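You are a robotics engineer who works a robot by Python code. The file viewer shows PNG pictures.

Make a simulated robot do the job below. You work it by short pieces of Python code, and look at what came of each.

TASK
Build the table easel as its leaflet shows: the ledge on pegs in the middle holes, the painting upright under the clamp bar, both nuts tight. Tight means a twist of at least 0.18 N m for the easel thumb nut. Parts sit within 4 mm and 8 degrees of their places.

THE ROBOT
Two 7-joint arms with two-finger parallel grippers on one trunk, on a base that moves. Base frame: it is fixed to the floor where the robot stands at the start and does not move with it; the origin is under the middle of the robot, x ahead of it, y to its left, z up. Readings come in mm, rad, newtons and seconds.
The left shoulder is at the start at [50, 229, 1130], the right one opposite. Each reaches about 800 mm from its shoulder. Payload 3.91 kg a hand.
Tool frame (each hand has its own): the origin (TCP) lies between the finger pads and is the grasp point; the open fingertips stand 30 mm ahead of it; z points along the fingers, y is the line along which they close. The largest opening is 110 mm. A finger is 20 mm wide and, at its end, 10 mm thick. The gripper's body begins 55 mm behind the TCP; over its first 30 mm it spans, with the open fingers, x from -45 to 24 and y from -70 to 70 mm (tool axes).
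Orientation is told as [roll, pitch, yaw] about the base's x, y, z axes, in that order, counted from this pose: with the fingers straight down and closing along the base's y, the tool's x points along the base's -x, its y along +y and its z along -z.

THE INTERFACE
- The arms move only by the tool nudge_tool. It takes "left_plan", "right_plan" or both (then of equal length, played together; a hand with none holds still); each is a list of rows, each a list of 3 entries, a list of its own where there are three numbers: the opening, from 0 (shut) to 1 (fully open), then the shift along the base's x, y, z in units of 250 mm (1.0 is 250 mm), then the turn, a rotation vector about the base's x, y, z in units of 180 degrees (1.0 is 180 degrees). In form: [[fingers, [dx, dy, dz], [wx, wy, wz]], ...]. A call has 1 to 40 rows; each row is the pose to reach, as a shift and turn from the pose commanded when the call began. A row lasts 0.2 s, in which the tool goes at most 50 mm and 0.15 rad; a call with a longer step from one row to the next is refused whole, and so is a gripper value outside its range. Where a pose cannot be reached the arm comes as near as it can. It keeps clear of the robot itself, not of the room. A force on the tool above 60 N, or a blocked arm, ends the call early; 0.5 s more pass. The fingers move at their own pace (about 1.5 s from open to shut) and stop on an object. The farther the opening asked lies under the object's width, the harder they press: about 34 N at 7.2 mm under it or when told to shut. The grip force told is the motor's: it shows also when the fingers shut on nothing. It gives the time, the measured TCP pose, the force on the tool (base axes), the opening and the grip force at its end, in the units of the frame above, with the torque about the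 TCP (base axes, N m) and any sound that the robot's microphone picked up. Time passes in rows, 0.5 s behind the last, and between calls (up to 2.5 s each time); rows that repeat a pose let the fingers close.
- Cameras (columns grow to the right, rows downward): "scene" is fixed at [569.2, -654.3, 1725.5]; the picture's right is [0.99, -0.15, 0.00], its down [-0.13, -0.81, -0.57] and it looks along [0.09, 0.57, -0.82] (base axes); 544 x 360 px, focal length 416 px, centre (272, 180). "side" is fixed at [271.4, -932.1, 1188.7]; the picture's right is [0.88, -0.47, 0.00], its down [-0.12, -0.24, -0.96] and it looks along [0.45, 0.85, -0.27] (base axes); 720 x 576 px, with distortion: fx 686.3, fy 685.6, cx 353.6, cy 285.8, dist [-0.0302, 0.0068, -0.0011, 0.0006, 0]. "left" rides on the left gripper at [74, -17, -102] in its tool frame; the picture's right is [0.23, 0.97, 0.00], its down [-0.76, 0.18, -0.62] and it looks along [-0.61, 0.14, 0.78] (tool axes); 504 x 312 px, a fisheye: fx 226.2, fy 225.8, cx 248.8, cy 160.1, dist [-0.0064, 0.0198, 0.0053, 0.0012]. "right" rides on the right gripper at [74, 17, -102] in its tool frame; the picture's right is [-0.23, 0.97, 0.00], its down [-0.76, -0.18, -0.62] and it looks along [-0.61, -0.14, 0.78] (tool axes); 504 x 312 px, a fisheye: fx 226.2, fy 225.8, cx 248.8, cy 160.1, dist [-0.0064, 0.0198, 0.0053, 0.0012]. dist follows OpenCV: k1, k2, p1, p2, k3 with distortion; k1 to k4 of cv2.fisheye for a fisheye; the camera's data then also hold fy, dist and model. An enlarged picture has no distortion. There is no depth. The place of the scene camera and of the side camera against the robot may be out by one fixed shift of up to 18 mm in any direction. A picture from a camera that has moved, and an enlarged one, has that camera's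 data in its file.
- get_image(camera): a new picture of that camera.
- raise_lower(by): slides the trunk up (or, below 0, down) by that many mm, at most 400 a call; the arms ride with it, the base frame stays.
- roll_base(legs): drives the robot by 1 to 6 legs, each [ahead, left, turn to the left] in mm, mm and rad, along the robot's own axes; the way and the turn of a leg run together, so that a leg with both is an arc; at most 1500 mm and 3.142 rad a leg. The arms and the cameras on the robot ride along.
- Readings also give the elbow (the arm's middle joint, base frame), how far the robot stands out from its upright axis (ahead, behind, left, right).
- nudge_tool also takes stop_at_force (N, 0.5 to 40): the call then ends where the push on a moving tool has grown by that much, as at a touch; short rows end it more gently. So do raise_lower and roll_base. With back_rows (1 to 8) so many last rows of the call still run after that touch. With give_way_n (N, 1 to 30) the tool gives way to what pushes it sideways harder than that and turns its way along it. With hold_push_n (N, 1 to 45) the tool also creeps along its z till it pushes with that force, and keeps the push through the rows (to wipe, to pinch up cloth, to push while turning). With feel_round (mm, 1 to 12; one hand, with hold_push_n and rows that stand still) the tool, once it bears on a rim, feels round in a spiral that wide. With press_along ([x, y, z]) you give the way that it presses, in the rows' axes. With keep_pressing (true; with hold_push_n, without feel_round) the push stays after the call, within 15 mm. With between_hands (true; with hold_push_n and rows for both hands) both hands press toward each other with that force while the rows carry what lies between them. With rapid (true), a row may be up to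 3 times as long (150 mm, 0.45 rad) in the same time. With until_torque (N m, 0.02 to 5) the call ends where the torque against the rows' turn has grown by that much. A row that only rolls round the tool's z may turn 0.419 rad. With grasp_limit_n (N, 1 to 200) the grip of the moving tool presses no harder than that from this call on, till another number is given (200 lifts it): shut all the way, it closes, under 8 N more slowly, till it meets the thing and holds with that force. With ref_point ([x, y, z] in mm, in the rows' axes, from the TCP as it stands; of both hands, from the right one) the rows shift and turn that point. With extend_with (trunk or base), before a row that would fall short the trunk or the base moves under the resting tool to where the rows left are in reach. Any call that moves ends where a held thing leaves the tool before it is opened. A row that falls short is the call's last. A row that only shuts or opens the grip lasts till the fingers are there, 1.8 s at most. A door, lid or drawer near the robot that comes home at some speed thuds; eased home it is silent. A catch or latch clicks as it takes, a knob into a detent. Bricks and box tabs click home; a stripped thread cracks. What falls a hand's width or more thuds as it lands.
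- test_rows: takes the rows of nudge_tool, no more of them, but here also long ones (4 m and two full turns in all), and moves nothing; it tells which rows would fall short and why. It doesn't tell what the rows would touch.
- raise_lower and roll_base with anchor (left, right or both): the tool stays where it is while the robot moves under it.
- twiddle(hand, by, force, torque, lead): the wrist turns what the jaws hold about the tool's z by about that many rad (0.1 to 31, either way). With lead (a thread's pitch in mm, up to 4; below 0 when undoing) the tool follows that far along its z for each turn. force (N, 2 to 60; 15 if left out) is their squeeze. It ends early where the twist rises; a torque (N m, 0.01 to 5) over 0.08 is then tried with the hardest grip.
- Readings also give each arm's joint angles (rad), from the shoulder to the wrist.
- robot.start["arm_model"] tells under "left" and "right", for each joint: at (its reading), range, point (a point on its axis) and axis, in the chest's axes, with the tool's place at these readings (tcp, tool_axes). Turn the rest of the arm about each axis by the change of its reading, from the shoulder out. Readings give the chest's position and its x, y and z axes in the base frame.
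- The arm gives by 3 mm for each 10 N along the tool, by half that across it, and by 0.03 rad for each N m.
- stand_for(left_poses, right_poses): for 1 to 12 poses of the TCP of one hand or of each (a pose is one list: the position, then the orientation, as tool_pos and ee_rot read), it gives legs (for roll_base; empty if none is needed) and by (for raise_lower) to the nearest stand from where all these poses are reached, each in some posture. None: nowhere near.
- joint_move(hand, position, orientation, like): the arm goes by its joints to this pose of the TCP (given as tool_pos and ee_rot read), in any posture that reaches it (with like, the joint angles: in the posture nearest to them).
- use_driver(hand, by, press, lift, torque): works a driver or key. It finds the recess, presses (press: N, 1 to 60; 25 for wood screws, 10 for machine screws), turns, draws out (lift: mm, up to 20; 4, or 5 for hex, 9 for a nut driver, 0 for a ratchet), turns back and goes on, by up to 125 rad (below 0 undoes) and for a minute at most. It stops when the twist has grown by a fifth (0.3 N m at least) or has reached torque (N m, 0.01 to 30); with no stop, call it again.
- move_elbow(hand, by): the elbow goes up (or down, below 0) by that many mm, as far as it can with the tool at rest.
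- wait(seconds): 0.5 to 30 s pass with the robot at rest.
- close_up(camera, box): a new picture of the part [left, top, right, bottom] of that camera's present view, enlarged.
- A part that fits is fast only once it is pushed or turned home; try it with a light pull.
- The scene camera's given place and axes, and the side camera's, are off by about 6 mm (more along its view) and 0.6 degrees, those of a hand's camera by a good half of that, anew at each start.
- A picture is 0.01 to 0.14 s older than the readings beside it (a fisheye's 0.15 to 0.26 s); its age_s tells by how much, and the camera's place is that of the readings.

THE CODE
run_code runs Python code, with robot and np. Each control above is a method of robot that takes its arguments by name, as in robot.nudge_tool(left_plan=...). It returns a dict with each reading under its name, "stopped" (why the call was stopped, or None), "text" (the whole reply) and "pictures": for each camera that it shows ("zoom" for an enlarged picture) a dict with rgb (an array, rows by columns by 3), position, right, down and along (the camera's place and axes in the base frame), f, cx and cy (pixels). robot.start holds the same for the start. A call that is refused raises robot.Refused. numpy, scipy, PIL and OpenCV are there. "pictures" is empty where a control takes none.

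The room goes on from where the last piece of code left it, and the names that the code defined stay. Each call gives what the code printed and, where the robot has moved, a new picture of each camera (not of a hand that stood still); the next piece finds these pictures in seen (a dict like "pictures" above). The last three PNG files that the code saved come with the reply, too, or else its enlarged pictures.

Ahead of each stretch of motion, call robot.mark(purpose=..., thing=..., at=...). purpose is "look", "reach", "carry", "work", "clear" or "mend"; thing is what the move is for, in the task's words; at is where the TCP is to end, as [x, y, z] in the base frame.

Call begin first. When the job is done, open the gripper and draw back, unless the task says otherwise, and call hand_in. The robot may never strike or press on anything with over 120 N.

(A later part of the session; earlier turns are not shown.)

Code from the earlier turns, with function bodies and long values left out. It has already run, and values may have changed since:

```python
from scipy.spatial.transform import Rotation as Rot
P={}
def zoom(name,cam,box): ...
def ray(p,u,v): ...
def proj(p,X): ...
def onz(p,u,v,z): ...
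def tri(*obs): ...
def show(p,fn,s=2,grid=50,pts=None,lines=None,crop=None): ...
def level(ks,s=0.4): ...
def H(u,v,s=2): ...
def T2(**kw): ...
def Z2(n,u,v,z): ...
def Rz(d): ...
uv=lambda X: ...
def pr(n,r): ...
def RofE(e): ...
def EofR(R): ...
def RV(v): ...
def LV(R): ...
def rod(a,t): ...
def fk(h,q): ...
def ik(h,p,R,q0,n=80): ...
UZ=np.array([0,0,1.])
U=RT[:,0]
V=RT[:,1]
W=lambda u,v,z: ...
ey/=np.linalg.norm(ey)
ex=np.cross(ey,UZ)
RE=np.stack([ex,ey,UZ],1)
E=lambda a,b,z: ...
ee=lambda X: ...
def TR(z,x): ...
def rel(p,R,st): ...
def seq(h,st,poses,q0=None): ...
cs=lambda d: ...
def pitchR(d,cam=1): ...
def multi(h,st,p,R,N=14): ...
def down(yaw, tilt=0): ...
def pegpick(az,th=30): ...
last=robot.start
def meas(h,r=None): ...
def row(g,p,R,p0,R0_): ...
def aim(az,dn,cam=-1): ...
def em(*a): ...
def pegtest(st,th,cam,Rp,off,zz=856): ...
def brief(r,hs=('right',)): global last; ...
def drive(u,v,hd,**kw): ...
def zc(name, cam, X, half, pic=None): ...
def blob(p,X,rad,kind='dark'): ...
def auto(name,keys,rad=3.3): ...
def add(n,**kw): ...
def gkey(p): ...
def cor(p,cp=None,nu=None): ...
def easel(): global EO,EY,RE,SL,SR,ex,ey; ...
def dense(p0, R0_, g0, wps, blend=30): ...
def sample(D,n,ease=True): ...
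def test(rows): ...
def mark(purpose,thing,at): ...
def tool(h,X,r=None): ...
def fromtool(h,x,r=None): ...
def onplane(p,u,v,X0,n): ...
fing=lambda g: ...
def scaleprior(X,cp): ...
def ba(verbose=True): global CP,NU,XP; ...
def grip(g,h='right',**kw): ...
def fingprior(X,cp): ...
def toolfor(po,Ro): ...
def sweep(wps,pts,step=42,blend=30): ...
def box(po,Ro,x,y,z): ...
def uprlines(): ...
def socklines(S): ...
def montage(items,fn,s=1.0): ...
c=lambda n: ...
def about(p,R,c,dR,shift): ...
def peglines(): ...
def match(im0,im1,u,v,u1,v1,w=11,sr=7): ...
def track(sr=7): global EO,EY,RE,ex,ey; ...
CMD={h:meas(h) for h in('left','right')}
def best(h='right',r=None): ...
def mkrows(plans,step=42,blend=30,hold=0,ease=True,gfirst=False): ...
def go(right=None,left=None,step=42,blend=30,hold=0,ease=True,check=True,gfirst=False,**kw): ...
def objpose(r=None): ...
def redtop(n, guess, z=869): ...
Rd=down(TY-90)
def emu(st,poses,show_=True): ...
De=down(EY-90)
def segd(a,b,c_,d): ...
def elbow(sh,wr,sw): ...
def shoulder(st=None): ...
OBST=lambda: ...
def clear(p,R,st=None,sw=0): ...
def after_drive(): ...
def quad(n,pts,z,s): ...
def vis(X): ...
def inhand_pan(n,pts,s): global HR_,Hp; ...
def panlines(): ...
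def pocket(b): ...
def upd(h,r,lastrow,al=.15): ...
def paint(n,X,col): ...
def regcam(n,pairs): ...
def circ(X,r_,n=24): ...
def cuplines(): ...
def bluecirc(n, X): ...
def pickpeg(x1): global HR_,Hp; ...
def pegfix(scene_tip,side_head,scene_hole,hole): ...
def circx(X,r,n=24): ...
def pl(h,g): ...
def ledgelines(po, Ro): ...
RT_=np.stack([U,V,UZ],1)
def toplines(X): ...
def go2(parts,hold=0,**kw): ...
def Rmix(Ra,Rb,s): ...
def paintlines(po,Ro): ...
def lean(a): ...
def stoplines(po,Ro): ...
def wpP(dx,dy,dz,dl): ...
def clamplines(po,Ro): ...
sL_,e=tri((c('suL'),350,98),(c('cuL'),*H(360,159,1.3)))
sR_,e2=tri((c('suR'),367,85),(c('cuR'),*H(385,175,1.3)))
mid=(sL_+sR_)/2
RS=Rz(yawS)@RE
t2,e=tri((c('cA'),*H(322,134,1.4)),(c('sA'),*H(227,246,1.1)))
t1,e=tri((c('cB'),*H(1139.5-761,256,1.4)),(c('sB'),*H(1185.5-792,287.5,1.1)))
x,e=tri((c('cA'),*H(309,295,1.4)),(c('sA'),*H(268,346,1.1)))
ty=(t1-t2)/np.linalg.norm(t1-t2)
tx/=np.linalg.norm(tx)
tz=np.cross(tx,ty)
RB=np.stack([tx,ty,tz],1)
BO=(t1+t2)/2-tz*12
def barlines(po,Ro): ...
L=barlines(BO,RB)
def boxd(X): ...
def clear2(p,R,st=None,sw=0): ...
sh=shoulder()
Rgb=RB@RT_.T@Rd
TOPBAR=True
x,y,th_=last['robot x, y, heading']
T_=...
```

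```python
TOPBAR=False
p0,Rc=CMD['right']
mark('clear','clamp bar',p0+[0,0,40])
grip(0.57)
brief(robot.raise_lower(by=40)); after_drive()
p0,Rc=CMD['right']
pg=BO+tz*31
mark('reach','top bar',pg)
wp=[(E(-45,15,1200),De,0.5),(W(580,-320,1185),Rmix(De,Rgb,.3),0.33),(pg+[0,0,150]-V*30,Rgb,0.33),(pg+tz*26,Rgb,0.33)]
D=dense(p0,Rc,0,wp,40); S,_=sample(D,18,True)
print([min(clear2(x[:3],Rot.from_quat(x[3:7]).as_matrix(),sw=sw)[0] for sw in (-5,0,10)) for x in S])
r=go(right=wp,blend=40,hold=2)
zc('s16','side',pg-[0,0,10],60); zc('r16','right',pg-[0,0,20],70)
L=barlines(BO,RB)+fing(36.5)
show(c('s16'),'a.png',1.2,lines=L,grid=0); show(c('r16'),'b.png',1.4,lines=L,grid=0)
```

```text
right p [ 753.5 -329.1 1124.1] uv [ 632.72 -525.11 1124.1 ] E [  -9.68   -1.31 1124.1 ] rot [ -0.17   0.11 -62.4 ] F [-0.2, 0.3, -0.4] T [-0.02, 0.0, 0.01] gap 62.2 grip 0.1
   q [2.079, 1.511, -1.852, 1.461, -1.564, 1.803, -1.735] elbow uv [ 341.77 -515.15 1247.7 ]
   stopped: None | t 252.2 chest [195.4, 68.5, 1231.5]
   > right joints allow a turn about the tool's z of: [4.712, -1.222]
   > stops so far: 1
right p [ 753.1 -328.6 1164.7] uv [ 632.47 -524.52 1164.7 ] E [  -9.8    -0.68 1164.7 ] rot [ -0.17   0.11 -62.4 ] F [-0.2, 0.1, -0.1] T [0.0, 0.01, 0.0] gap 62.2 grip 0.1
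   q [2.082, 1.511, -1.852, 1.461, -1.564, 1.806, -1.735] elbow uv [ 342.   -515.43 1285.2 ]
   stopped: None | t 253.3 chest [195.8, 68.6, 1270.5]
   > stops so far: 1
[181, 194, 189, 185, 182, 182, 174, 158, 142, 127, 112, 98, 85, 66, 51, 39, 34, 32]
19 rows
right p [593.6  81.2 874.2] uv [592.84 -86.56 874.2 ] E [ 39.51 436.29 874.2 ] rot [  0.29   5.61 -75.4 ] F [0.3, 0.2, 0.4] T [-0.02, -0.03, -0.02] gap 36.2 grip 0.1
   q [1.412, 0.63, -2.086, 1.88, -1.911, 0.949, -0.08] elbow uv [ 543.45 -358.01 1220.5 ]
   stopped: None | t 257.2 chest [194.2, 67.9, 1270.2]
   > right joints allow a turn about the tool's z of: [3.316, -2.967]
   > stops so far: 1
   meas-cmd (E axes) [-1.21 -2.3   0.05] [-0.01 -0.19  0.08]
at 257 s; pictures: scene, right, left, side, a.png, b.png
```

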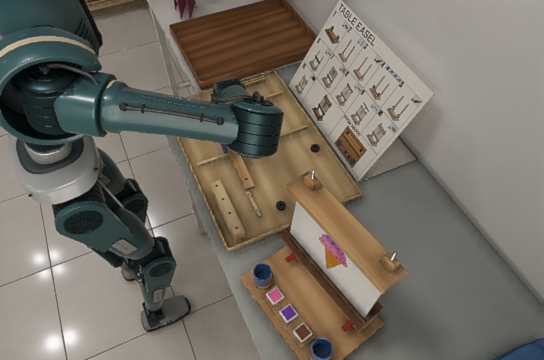

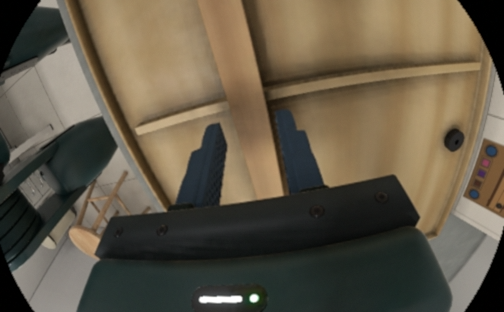

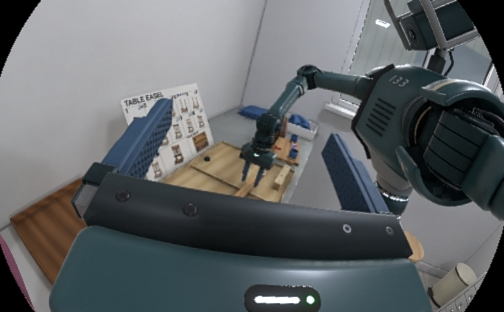

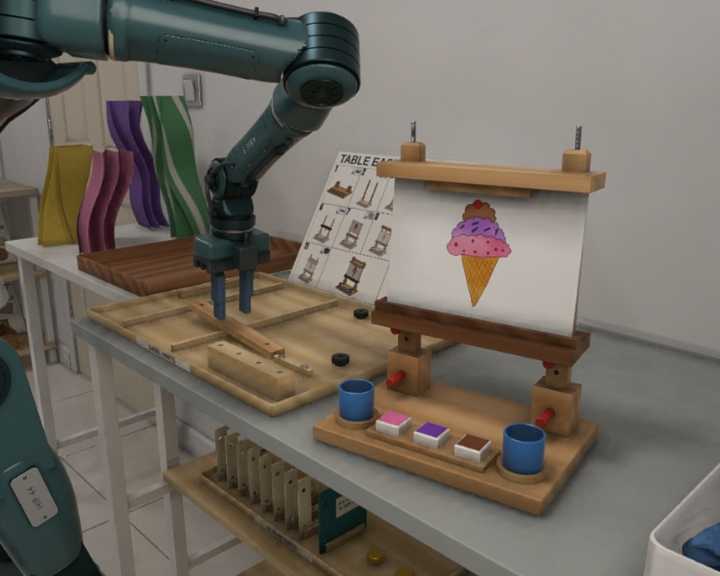

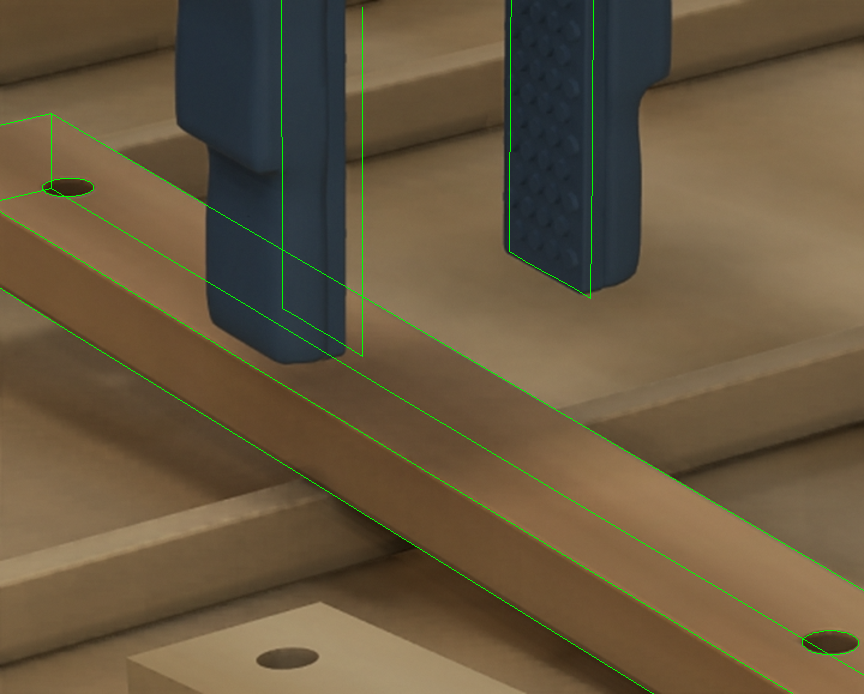

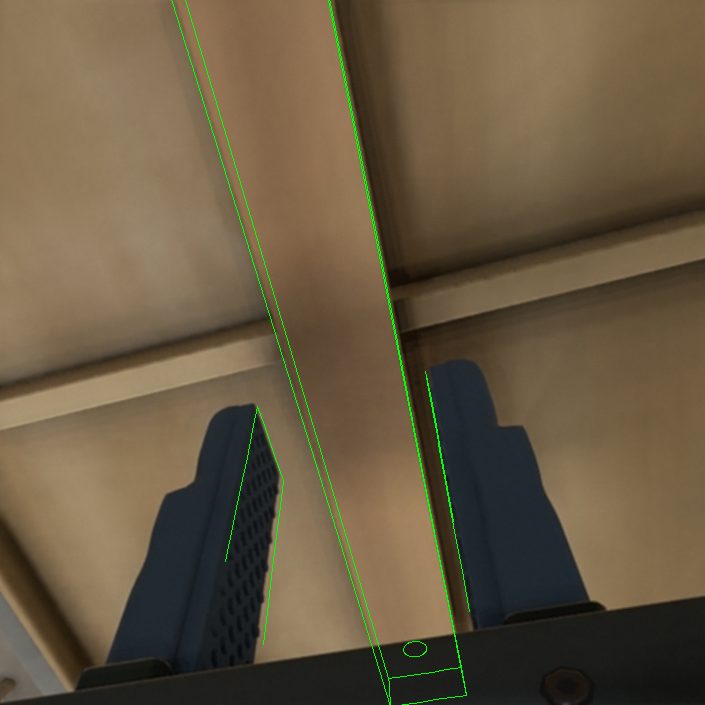

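```python
r=go(right=[(pg+U*0.6+V*1,Rgb,0.33)],step=12)
grip(0)
p,R=best(); Hp=R.T@(BO-p); print(Hp); Hp[1]=0; HR_=R.T@RB; print(np.degrees(LV(HR_@np.round(HR_).T)))
for k,s_ in (('L',95),('R',-95)):
    zc('su'+k,'side',E(0,s_,1135),35); zc('cu'+k,'scene',E(0,s_,1135),45)
montage([(P['suL'],dict(pts=[sL_])),(P['suR'],dict(pts=[sR_]))],'a.png',1.0)
montage([(P['cuL'],dict(pts=[sL_])),(P['cuR'],dict(pts=[sR_]))],'b.png',1.3)
zc('s16','side',pg-[0,0,20],120); show(c('s16'),'c.png',1.4,lines=barlines(*objpose()),grid=0)
```

```text
4 rows
right p [592.9  86.8 848.8] uv [593.72 -80.99 848.8 ] E [ 41.49 441.58 848.8 ] rot [  0.11   5.61 -75.4 ] F [0.4, 0.9, 0.0] T [0.02, 0.04, 0.0] gap 36.2 grip 0.1
   q [1.354, 0.592, -2.093, 1.812, -1.944, 0.915, -0.08] elbow uv [ 545.35 -349.6  1203.4 ]
   stopped: None | t 258.4 chest [194.3, 68.0, 1270.2]
   > right joints allow a turn about the tool's z of: [3.316, -2.967]
   > stops so far: 1
   meas-cmd (E axes) [-0.82 -0.91  0.47] [-0.   -0.1   0.12]
right p [592.9  86.8 848.8] uv [593.72 -80.99 848.8 ] E [ 41.49 441.58 848.8 ] rot [  0.23   5.61 -75.4 ] F [0.0, -0.2, -0.8] T [-0.02, -0.02, 0.02] gap 25.0 grip 34.6
   q [1.354, 0.592, -2.093, 1.812, -1.944, 0.915, -0.08] elbow uv [ 548.65 -345.04 1205.  ]
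   stopped: None | t 259.1 chest [194.3, 68.0, 1270.2]
   > right joints allow a turn about the tool's z of: [3.316, -2.967]
   > stops so far: 1
[ 0.   -0.06 31.48]
[ 0.15 -0.02  0.13]
at 259 s; pictures: scene, right, side, a.png, b.png, c.png
```

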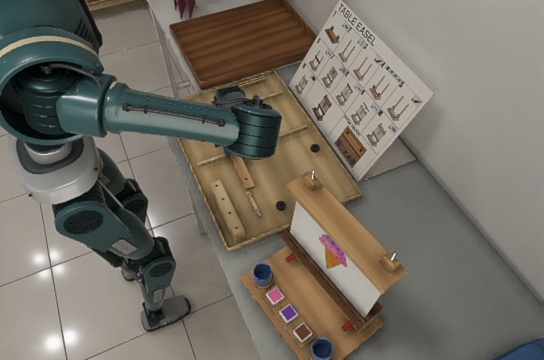

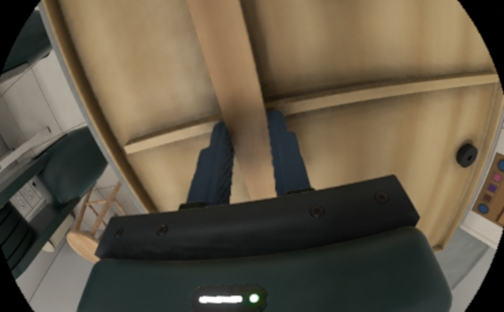

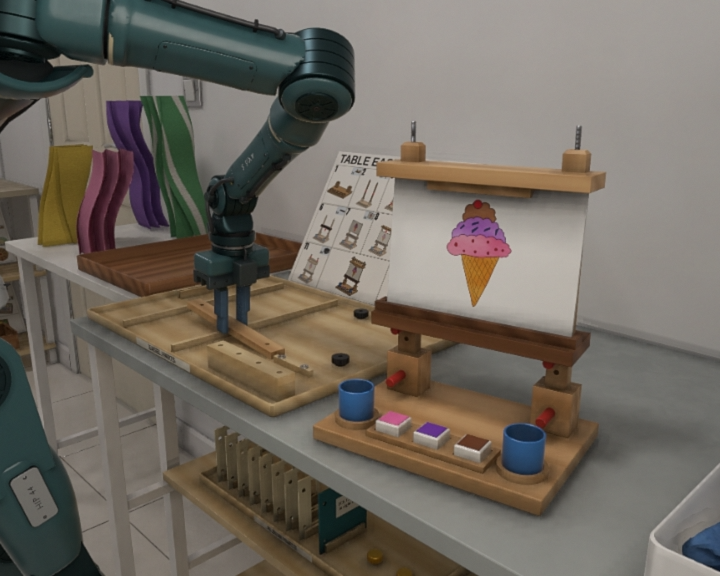

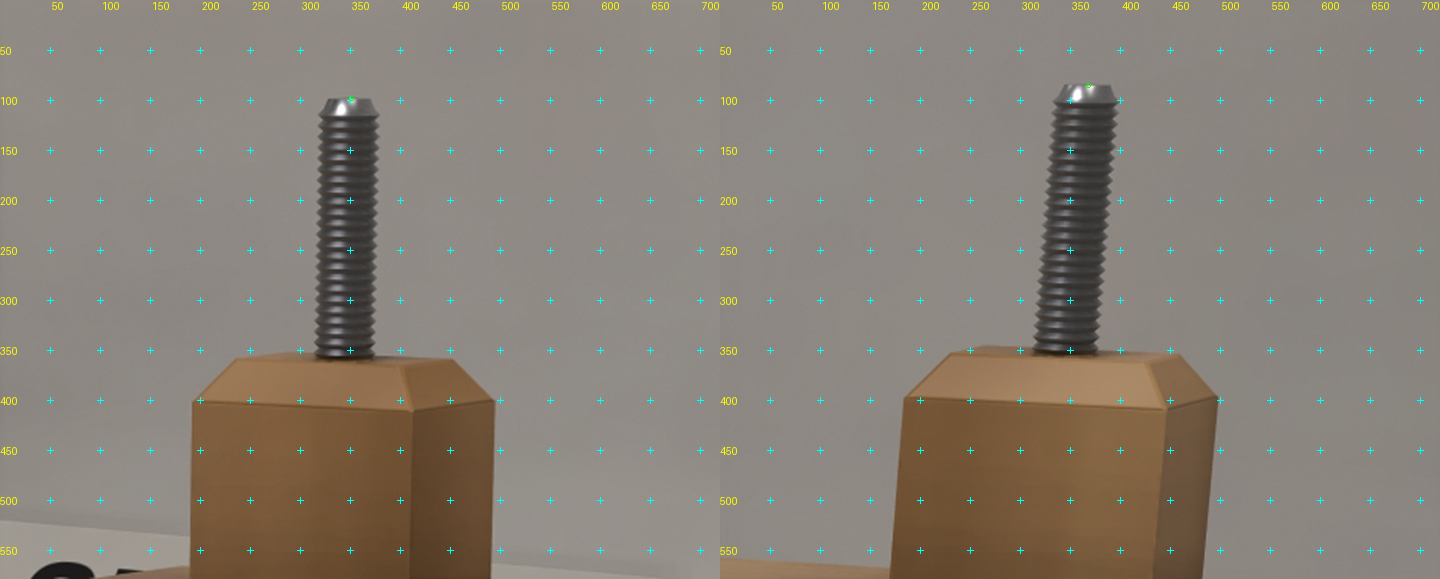

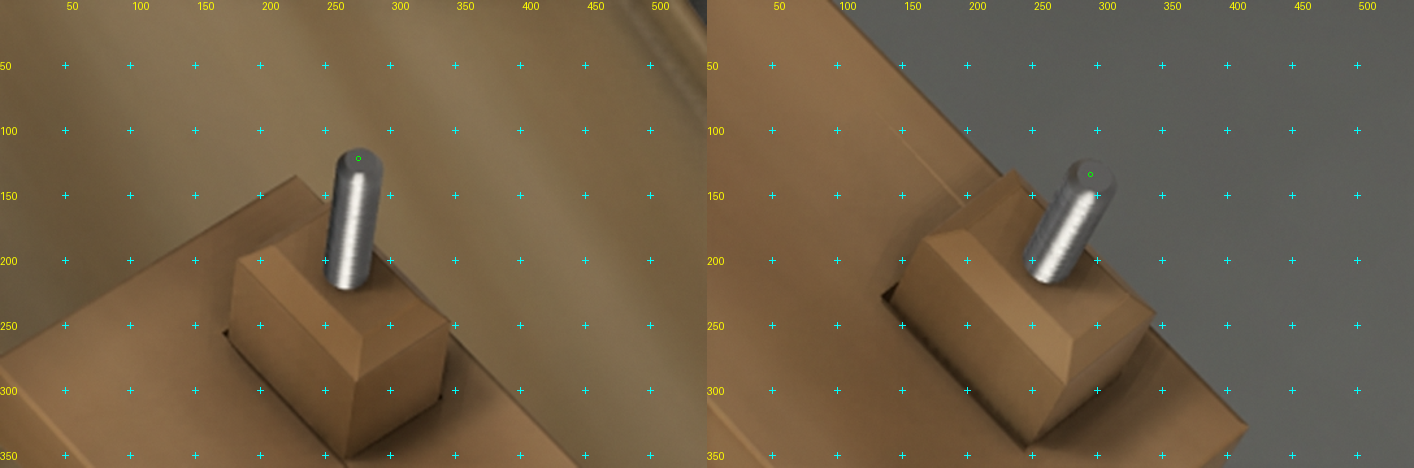

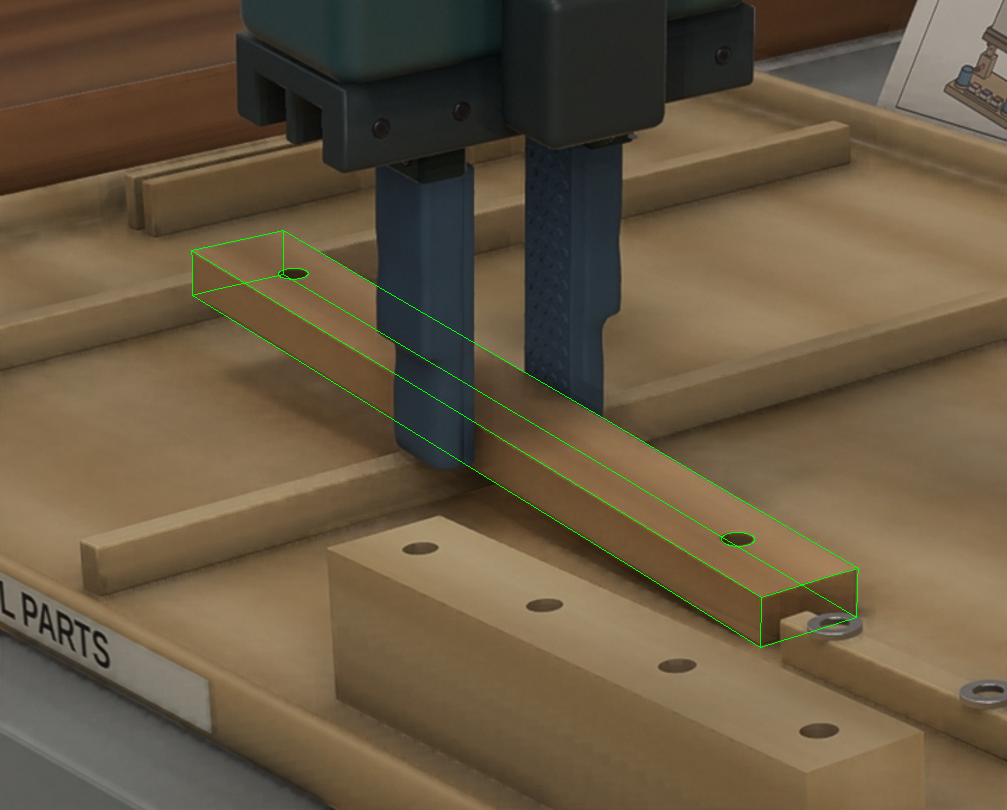

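```python
p0,Rc=CMD['right']
tg=mid*[1,1,0]+ex*0.4-ey*0.1
pt,Rt=toolfor(tg+[0,0,1157.5],RS); hi=toolfor(tg+[0,0,1176],RS)[0]
wp=[(p0+[0,0,70],Rc,0),(W(590,-110,1120),Rmix(Rc,Rt,.4),0),(W(595,-230,1215),Rmix(Rc,Rt,.7),0),(hi,Rt,0)]
D=dense(p0,Rc,0,wp,50); S,_=sample(D,18,True)
for x in S:
    R=Rot.from_quat(x[3:7]).as_matrix(); po=x[:3]+R@Hp; Ro=R@HR_; print(ee(po+Ro@[0,-122,0]),round(boxd(po+Ro@[0,-122,0])),clear2(x[:3],R)[:2])
mark('carry','top bar',toolfor(tg+[0,0,1129],RS)[0])
r=go2([(wp,42,50,True),([(pt,Rt,0)],7,1,False)],hold=2)
po,Ro=objpose(); print(ee(po))
zc('sR','side',E(0,-105,1158),30); zc('sL','side',E(0,105,1158),30); zc('cR','scene',E(0,-100,1165),40); zc('rL','right',po+ey*90+[0,0,12],40); zc('lL','left',E(0,95,1160),100)
L=barlines(po,Ro)
montage([(P['sL'],dict(lines=L)),(P['sR'],dict(lines=L))],'a.png',1.0)
show(c('cR'),'b.png',2,lines=L); montage([(P['rL'],dict(lines=L)),(P['lL'],dict(lines=L))],'c.png',1.2)
```

```text
[ 14.29 326.76 828.7 ] 222 (35, 397)
[ 14.34 324.99 871.9 ] 207 (45, 375)
[ 14.48 320.39 915.34] 198 (52, 357)
[ 14.69 313.77 958.85] 192 (63, 342)
[  14.92  307.1  1002.36] 194 (79, 333)
[  15.06  299.62 1045.72] 181 (97, 328)
[  13.95  281.43 1085.63] 159 (121, 327)
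[  11.33  251.29 1117.27] 130 (148, 328)
[   8.21  217.46 1144.92] 102 (177, 333)
[   5.44  180.72 1168.09] 75 (196, 343)
[   3.66  138.88 1178.71] 40 (205, 356)
[   2.76   95.73 1178.94] 24 (203, 370)
[   1.93   52.59 1178.36] 38 (199, 389)
[   1.1     9.46 1177.78] 70 (196, 411)
[   0.27  -33.65 1177.19] 54 (195, 436)
[  -0.55  -76.74 1176.61] 22 (197, 464)
[  -1.13 -106.9  1176.2 ] 21 (200, 484)
[  -1.41 -121.98 1176.  ] 26 (203, 495)
24 rows
right p [ 758.5 -325.5 1189.7] uv [ 638.52 -523.03 1189.7 ] E [  -3.58   -0.45 1189.7 ] rot [  0.11   0.   -62.62] F [-0.2, -0.3, -1.3] T [0.01, 0.02, 0.03] gap 25.0 grip 34.3
   q [1.99, 1.473, -1.689, 1.421, -1.574, 1.869, -1.731] elbow uv [ 350.51 -512.99 1292.6 ]
   stopped: None | t 264.0 chest [195.4, 67.2, 1273.5]
   > right joints allow a turn about the tool's z of: [4.712, -1.222]
   > stops so far: 1
   meas-cmd (E axes) [-2.28 -1.14  1.24] [ 0.01 -0.01 -0.35]
[  -3.4    -1.11 1158.74]
at 264 s; pictures: scene, right, side, a.png, b.png, c.png
```

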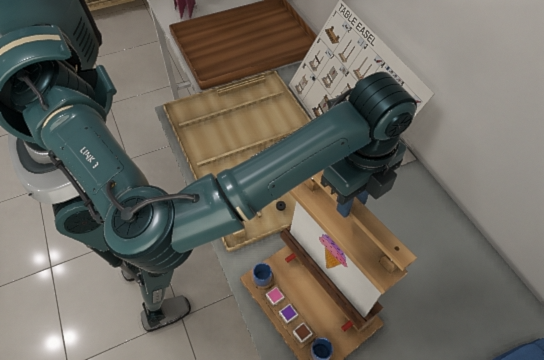

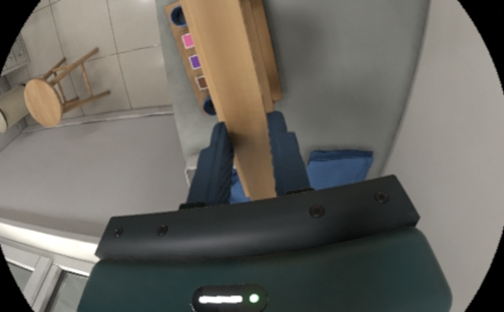

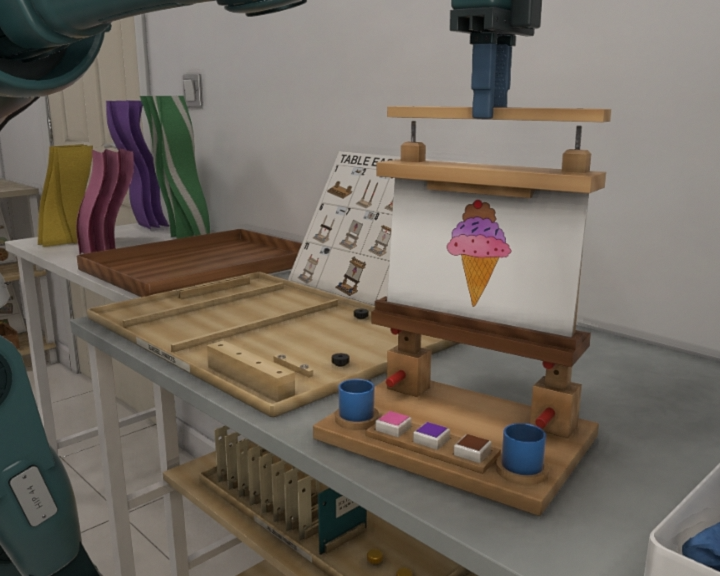

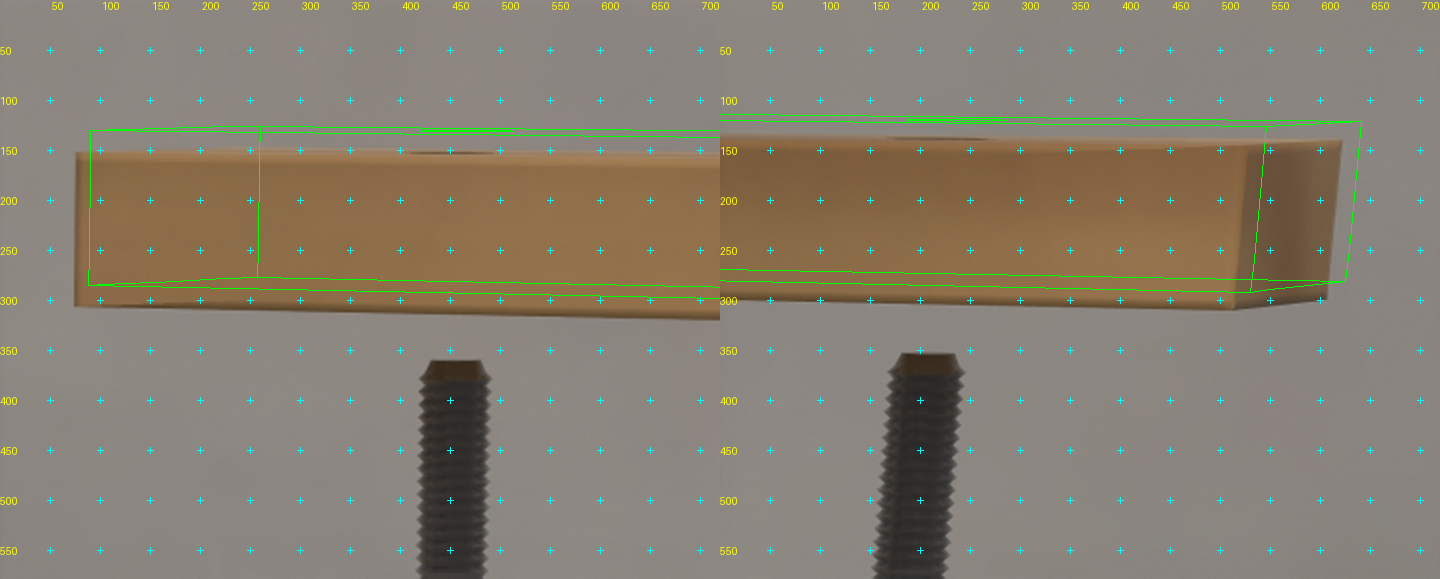

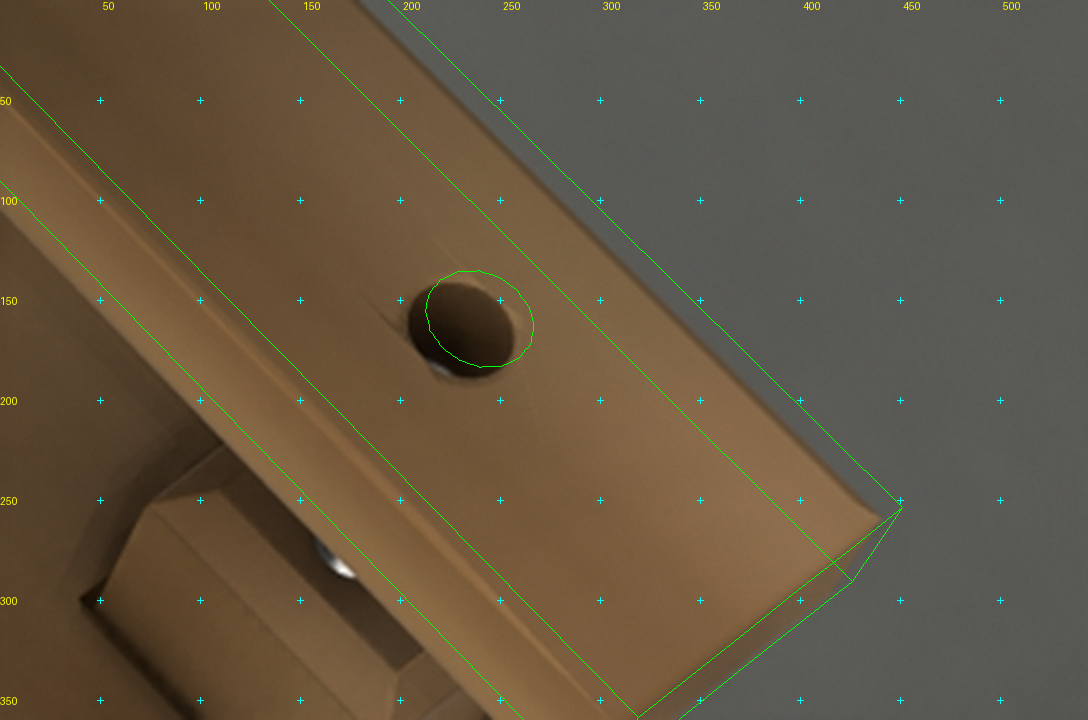

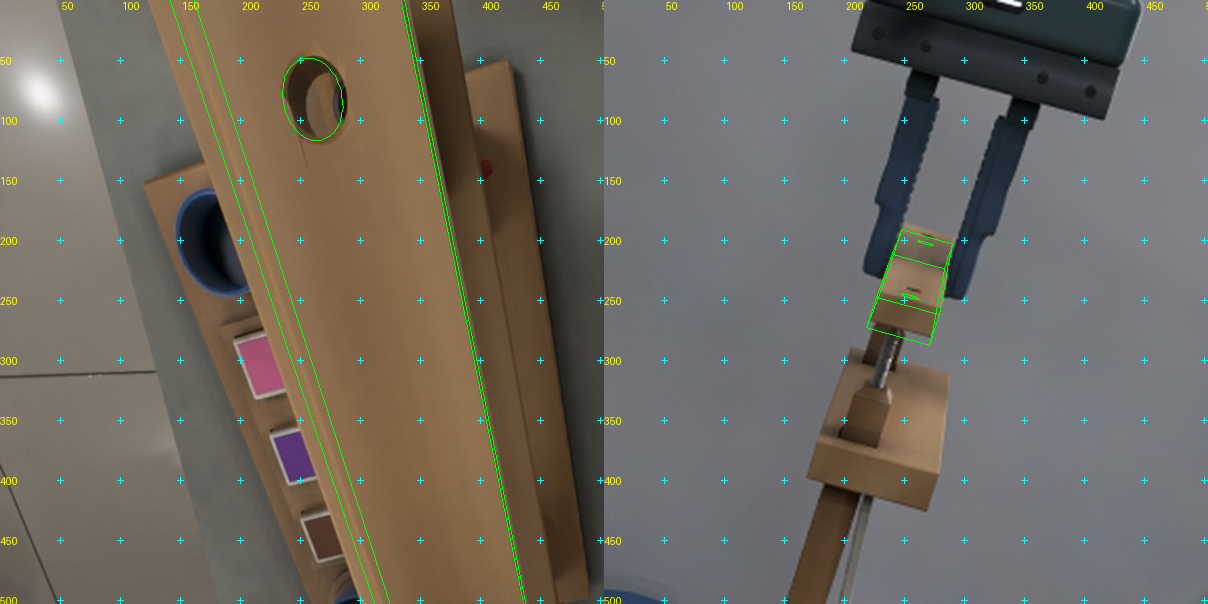

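```python
hRt,e=tri((c('sR'),217,139),(c('cR'),*H(461,330,2))); print('R hole',ee(hRt),e)
x,e=tri((c('sR'),622,141),(c('cR'),*H(880,517,2))); print('BR corner',ee(x),e)
zc('cL','scene',E(0,90,1160),50); zc('lL','left',E(0,100,1155),40); zc('cM','scene',E(0,-60,1165),75)
show(c('cL'),'a.png',1.6,lines=L); show(c('lL'),'b.png',1.6); show(c('cM'),'c.png',2)
print(ee(c('lL')['position']))
```

```text
R hole [  -5.18  -95.3  1169.3 ] [0.3, 0.3]
BR corner [   7.56 -122.34 1169.26] [0.2, 0.2]
[  10.42 1084.14 1301.69]
at 264 s; pictures: a.png, b.png, c.png
```

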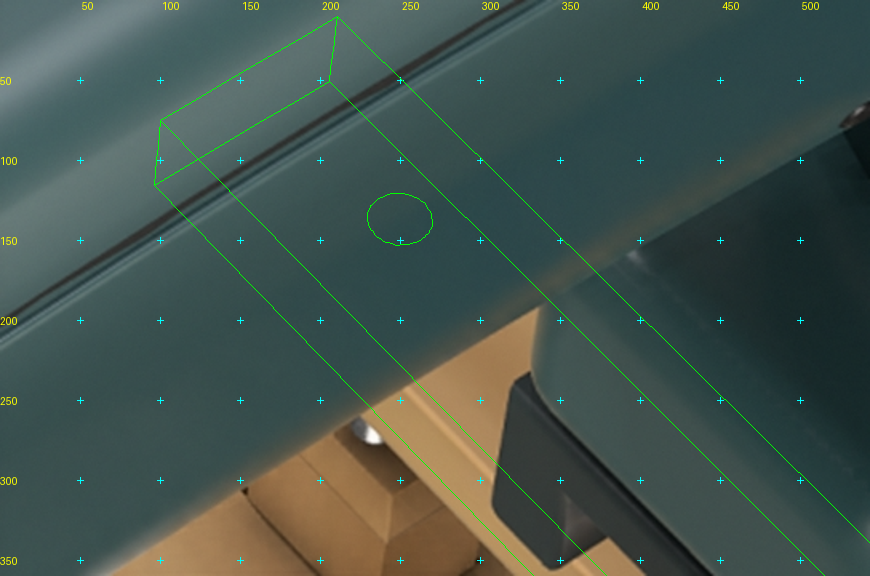

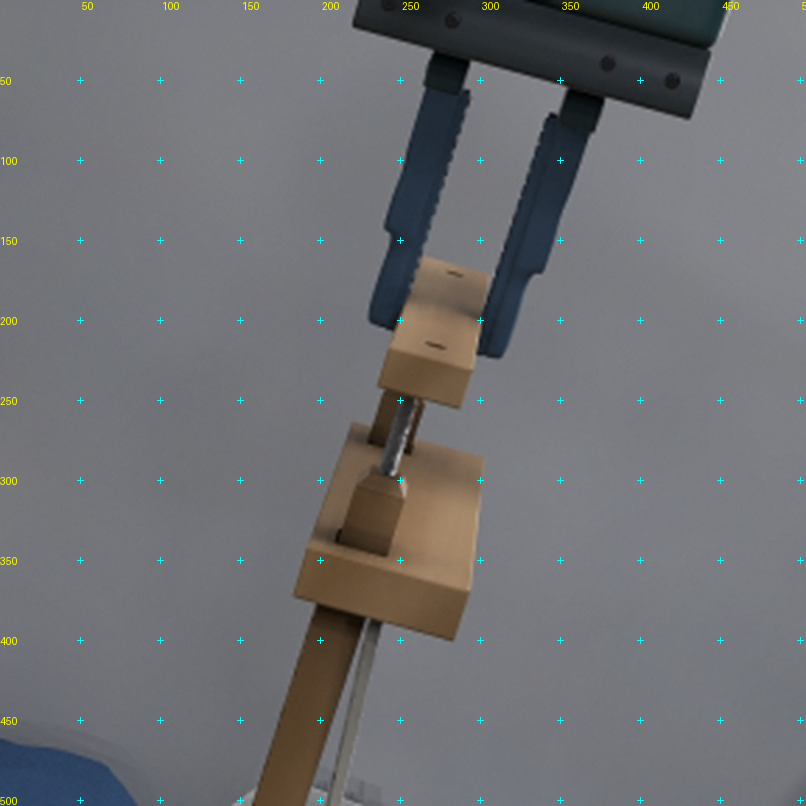

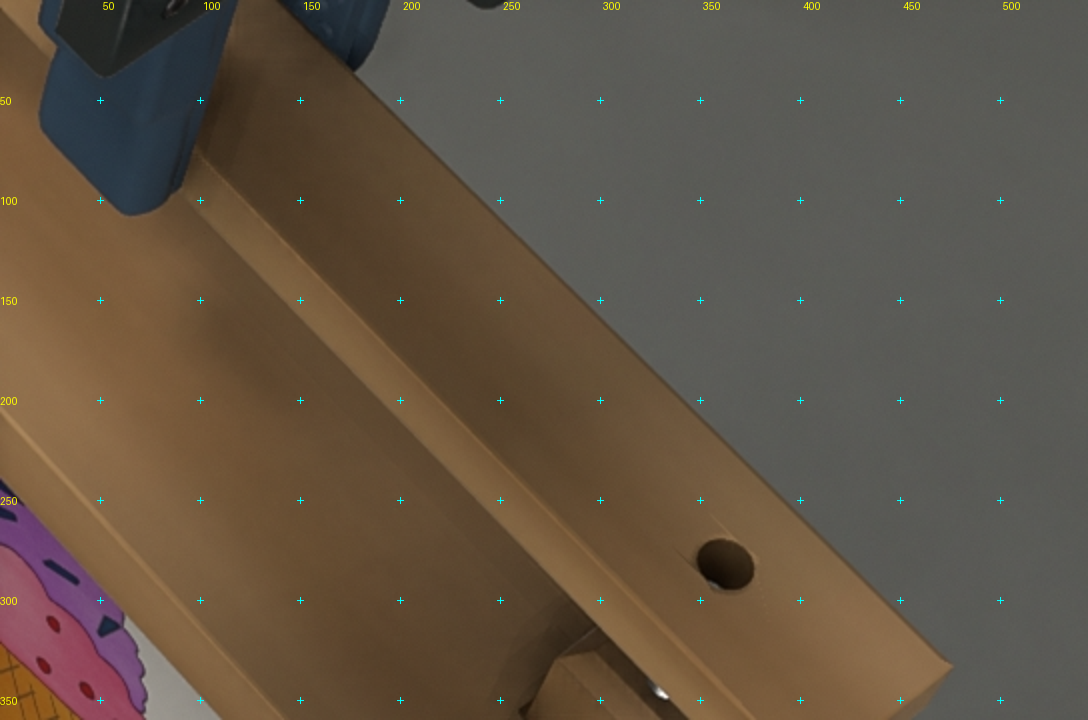

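```python
hLt=onplane(c('sL'),451,153,E(0,94.57,0),ey); print('L hole',ee(hLt))
print('FL corner',ee(onplane(c('sL'),76,153,E(0,121.6,0),ey)))
for q_ in ((355,74),(650,363),(952,664)): print('back edge',ee(onz(c('cM'),*H(*q_,2),1169.25)))
for q_ in ((204,158),(500,462),(750,716)): print('front edge',ee(onz(c('cM'),*H(*q_,2),1169.25)))
print('front edge L',ee(onz(c('cL'),*H(411,388,1.6),1169.2)),ee(onz(c('cL'),*H(362,413,1.6),1157.2)))
print('studs',ee(sL_),ee(sR_), 'side check',ee(onplane(c('sL'),456,360,sL_,ey)),ee(onplane(c('sR'),208.5,353,sR_,ey)))
p0,Rc=CMD['right']; print(ee(p0+Rc@Hp), np.degrees(RE.T@LV(Rc@HR_@RE.T)))
```

```text
L hole [  -3.94   94.57 1169.1 ]
FL corner [ -16.61  121.6  1169.01]
back edge [   8.59  -13.78 1169.25]
back edge [   8.44  -69.31 1169.25]
back edge [   7.76 -122.24 1169.25]
front edge [ -17.22  -11.28 1169.25]
front edge [ -17.8   -67.89 1169.25]
front edge [ -17.99 -111.92 1169.25]
front edge L [ -15.94   76.01 1169.2 ] [ -16.13   82.68 1157.2 ]
studs [  -1.3    95.   1153.07] [  -1.75  -94.76 1153.02] side check [  -1.61   95.   1153.07] [  -1.88  -94.76 1153.02]
[  -1.47   -0.15 1157.69] [ 0.   -0.   -0.19]
at 264 s; pictures: none, as the robot has not moved
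```

```python
p0,Rc=CMD['right']
R1=Rz(0.22)@Rc; p1=p0+ex*1.0-ey*0.2-[0,0,2.0]
r=go2([([(p1,R1,0)],1.3,1,False)],stop_at_force=4)
po,Ro=objpose(); print(ee(po))
zc('sR','side',E(0,-105,1158),30); zc('sL','side',E(0,105,1158),30); zc('cR','scene',E(0,-100,1165),40); zc('cL','scene',E(0,90,1160),50)
montage([(P['sL'],dict()),(P['sR'],dict())],'a.png',1.0)
show(c('cR'),'b.png',2); show(c('cL'),'c.png',1.6)
```

```text
2 rows
right p [ 760.1 -323.6 1187.8] uv [ 640.58 -521.65 1187.8 ] E [  -1.28    0.49 1187.8 ] rot [  0.11   0.06 -62.17] F [-0.2, -0.5, -0.4] T [0.0, -0.02, 0.0] gap 25.0 grip 34.2
   q [1.983, 1.47, -1.691, 1.419, -1.574, 1.861, -1.74] elbow uv [ 350.73 -514.41 1291.3 ]
   stopped: None | t 264.9 chest [195.4, 67.2, 1273.4]
   > right joints allow a turn about the tool's z of: [4.712, -1.222]
   > stops so far: 1
   meas-cmd (E axes) [-0.98 -0.29  0.81] [ 0.01  0.02 -0.01]
[  -1.45   -0.64 1156.49]
at 265 s; pictures: scene, side, a.png, b.png, c.png
```

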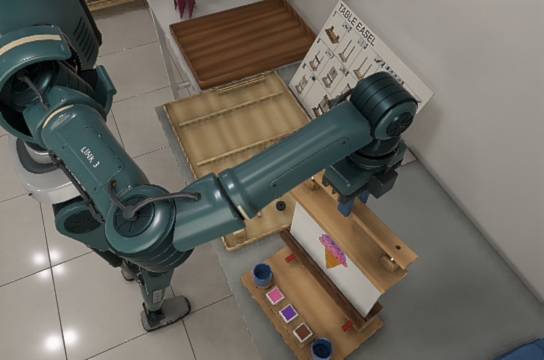

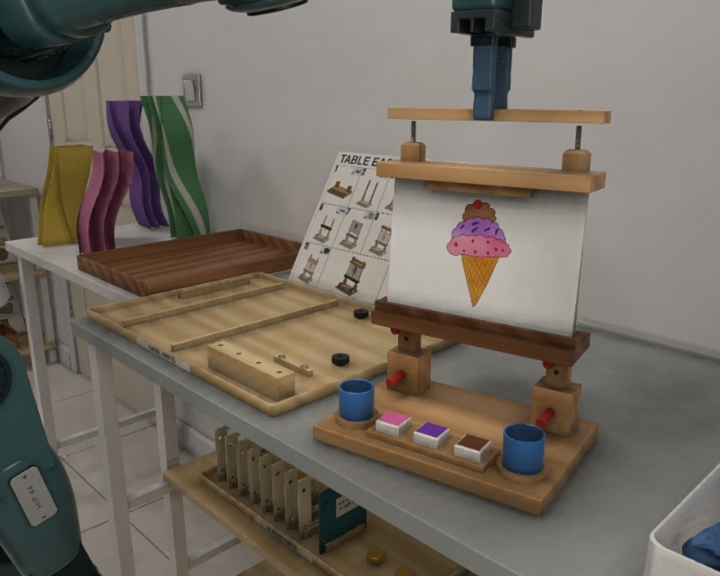

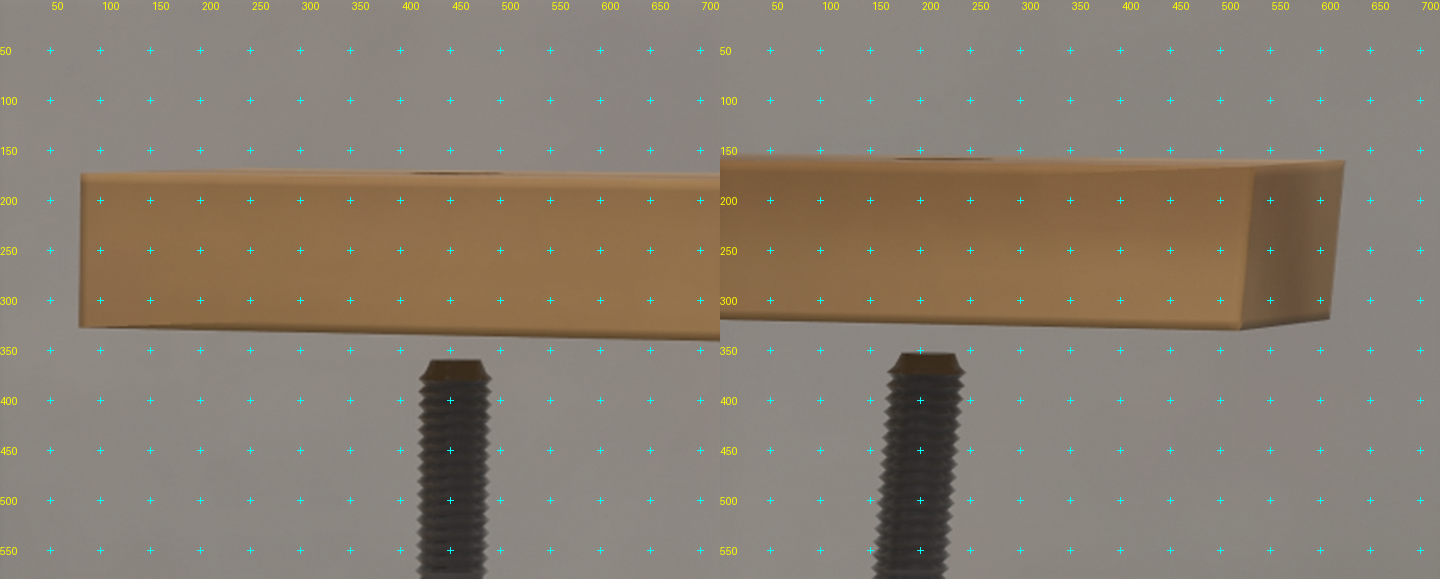

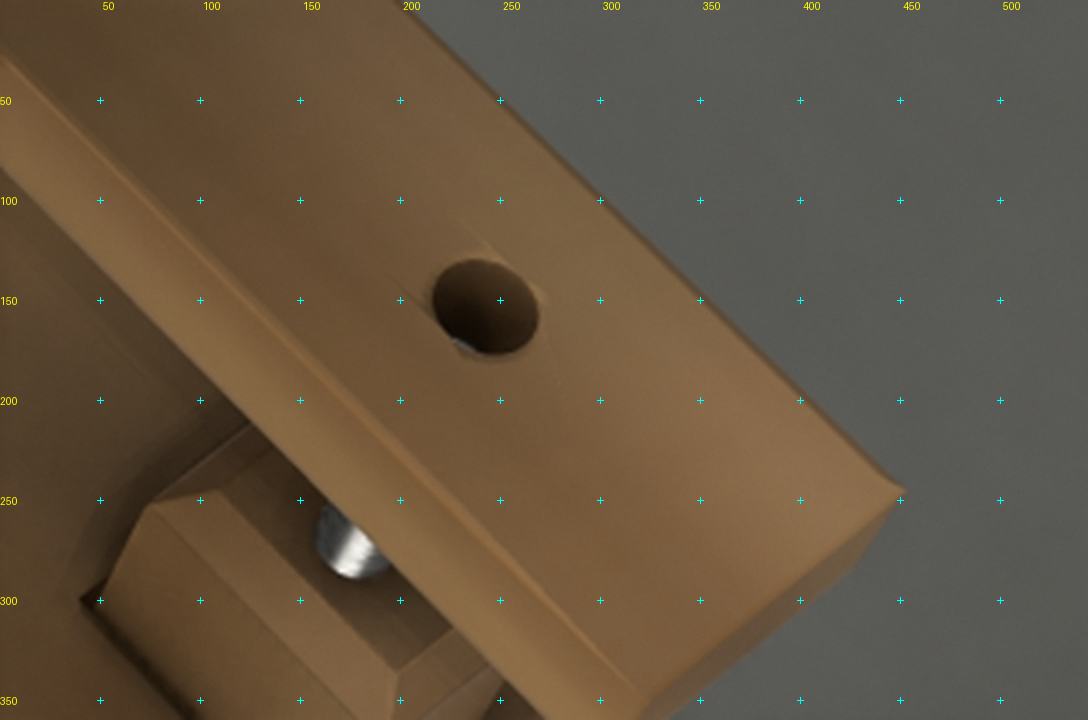

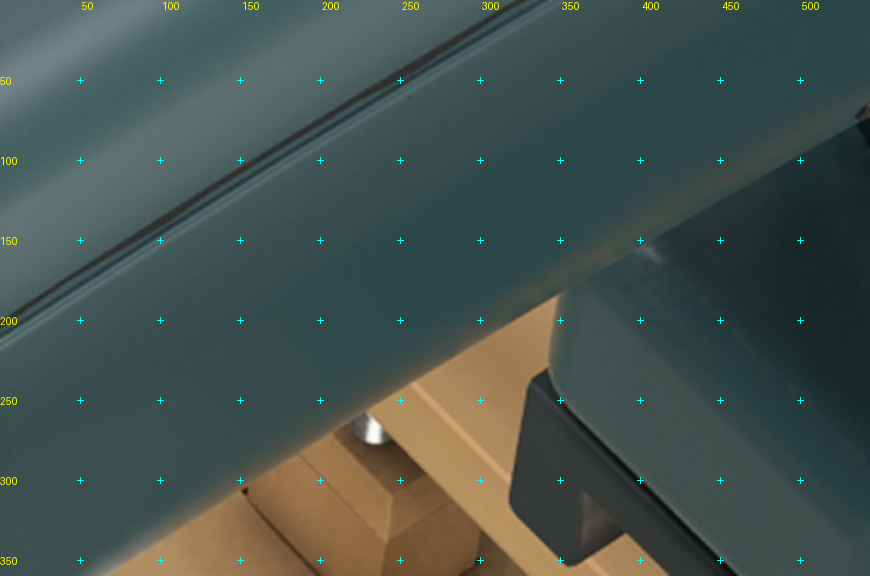

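```python
hRt,e=tri((c('sR'),224,159),(c('cR'),*H(485,306.5,2))); print('R hole',ee(hRt),e)
print('L hole',ee(onplane(c('sL'),456,173.5,hRt+ey*189.87,ey)))
print('front edge L',ee(onz(c('cL'),*H(416,383,1.6),hRt[2])),ee(onz(c('cL'),*H(368,409,1.6),hRt[2]-12)))
```

```text
R hole [  -1.61  -94.82 1167.73] [0.2, 0.2]
L hole [  -2.22   95.05 1167.49]
front edge L [ -14.25   76.95 1167.73] [ -14.45   83.45 1155.73]
at 265 s; pictures: none, as the robot has not moved
```

```python
p0,Rc=CMD['right']
r=go2([([(p0-[0,0,7],Rc,0)],2.4,1,False),([(p0-[0,0,24],Rc,0)],4.3,1,False),([(p0-[0,0,29],Rc,0)],1.3,1,False)],stop_at_force=3.5)
po,Ro=objpose(); print(ee(po))
zc('sR','side',E(0,-100,1138),35); zc('sL','side',E(0,100,1138),35)
montage([(P['sL'],dict()),(P['sR'],dict())],'a.png',1.0)
```

```text
11 rows
right p [ 760.1 -324.5 1161.1] uv [ 640.33 -522.52 1161.1 ] E [  -1.7    -0.31 1161.1 ] rot [  0.23   0.11 -62.17] F [0.4, 0.4, 0.2] T [0.06, -0.02, -0.04] gap 25.0 grip 34.0
   q [1.929, 1.491, -1.709, 1.443, -1.569, 1.789, -1.735] elbow uv [ 344.74 -514.24 1283.5 ]
   stopped: stopped in row 11 (right hand): the force on the tool changed by as much as was asked; the commanded pose now lies on the row's line, as far along as the tool got | t 267.7 chest [195.3, 67.2, 1273.4]
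   > right joints allow a turn about the tool's z of: [4.712, -1.222]
   > stops so far: 1
   > stopped in row 11 (right hand): the force on the tool changed by as much as was asked; the commanded pose now lies on the row's line, as far along as the tool got
   meas-cmd (E axes) [-0.79 -0.58  3.32] [ 0.07 -0.05 -0.03]
[  -1.38   -0.93 1130.13]
at 268 s; pictures: scene, right, side, a.png
```

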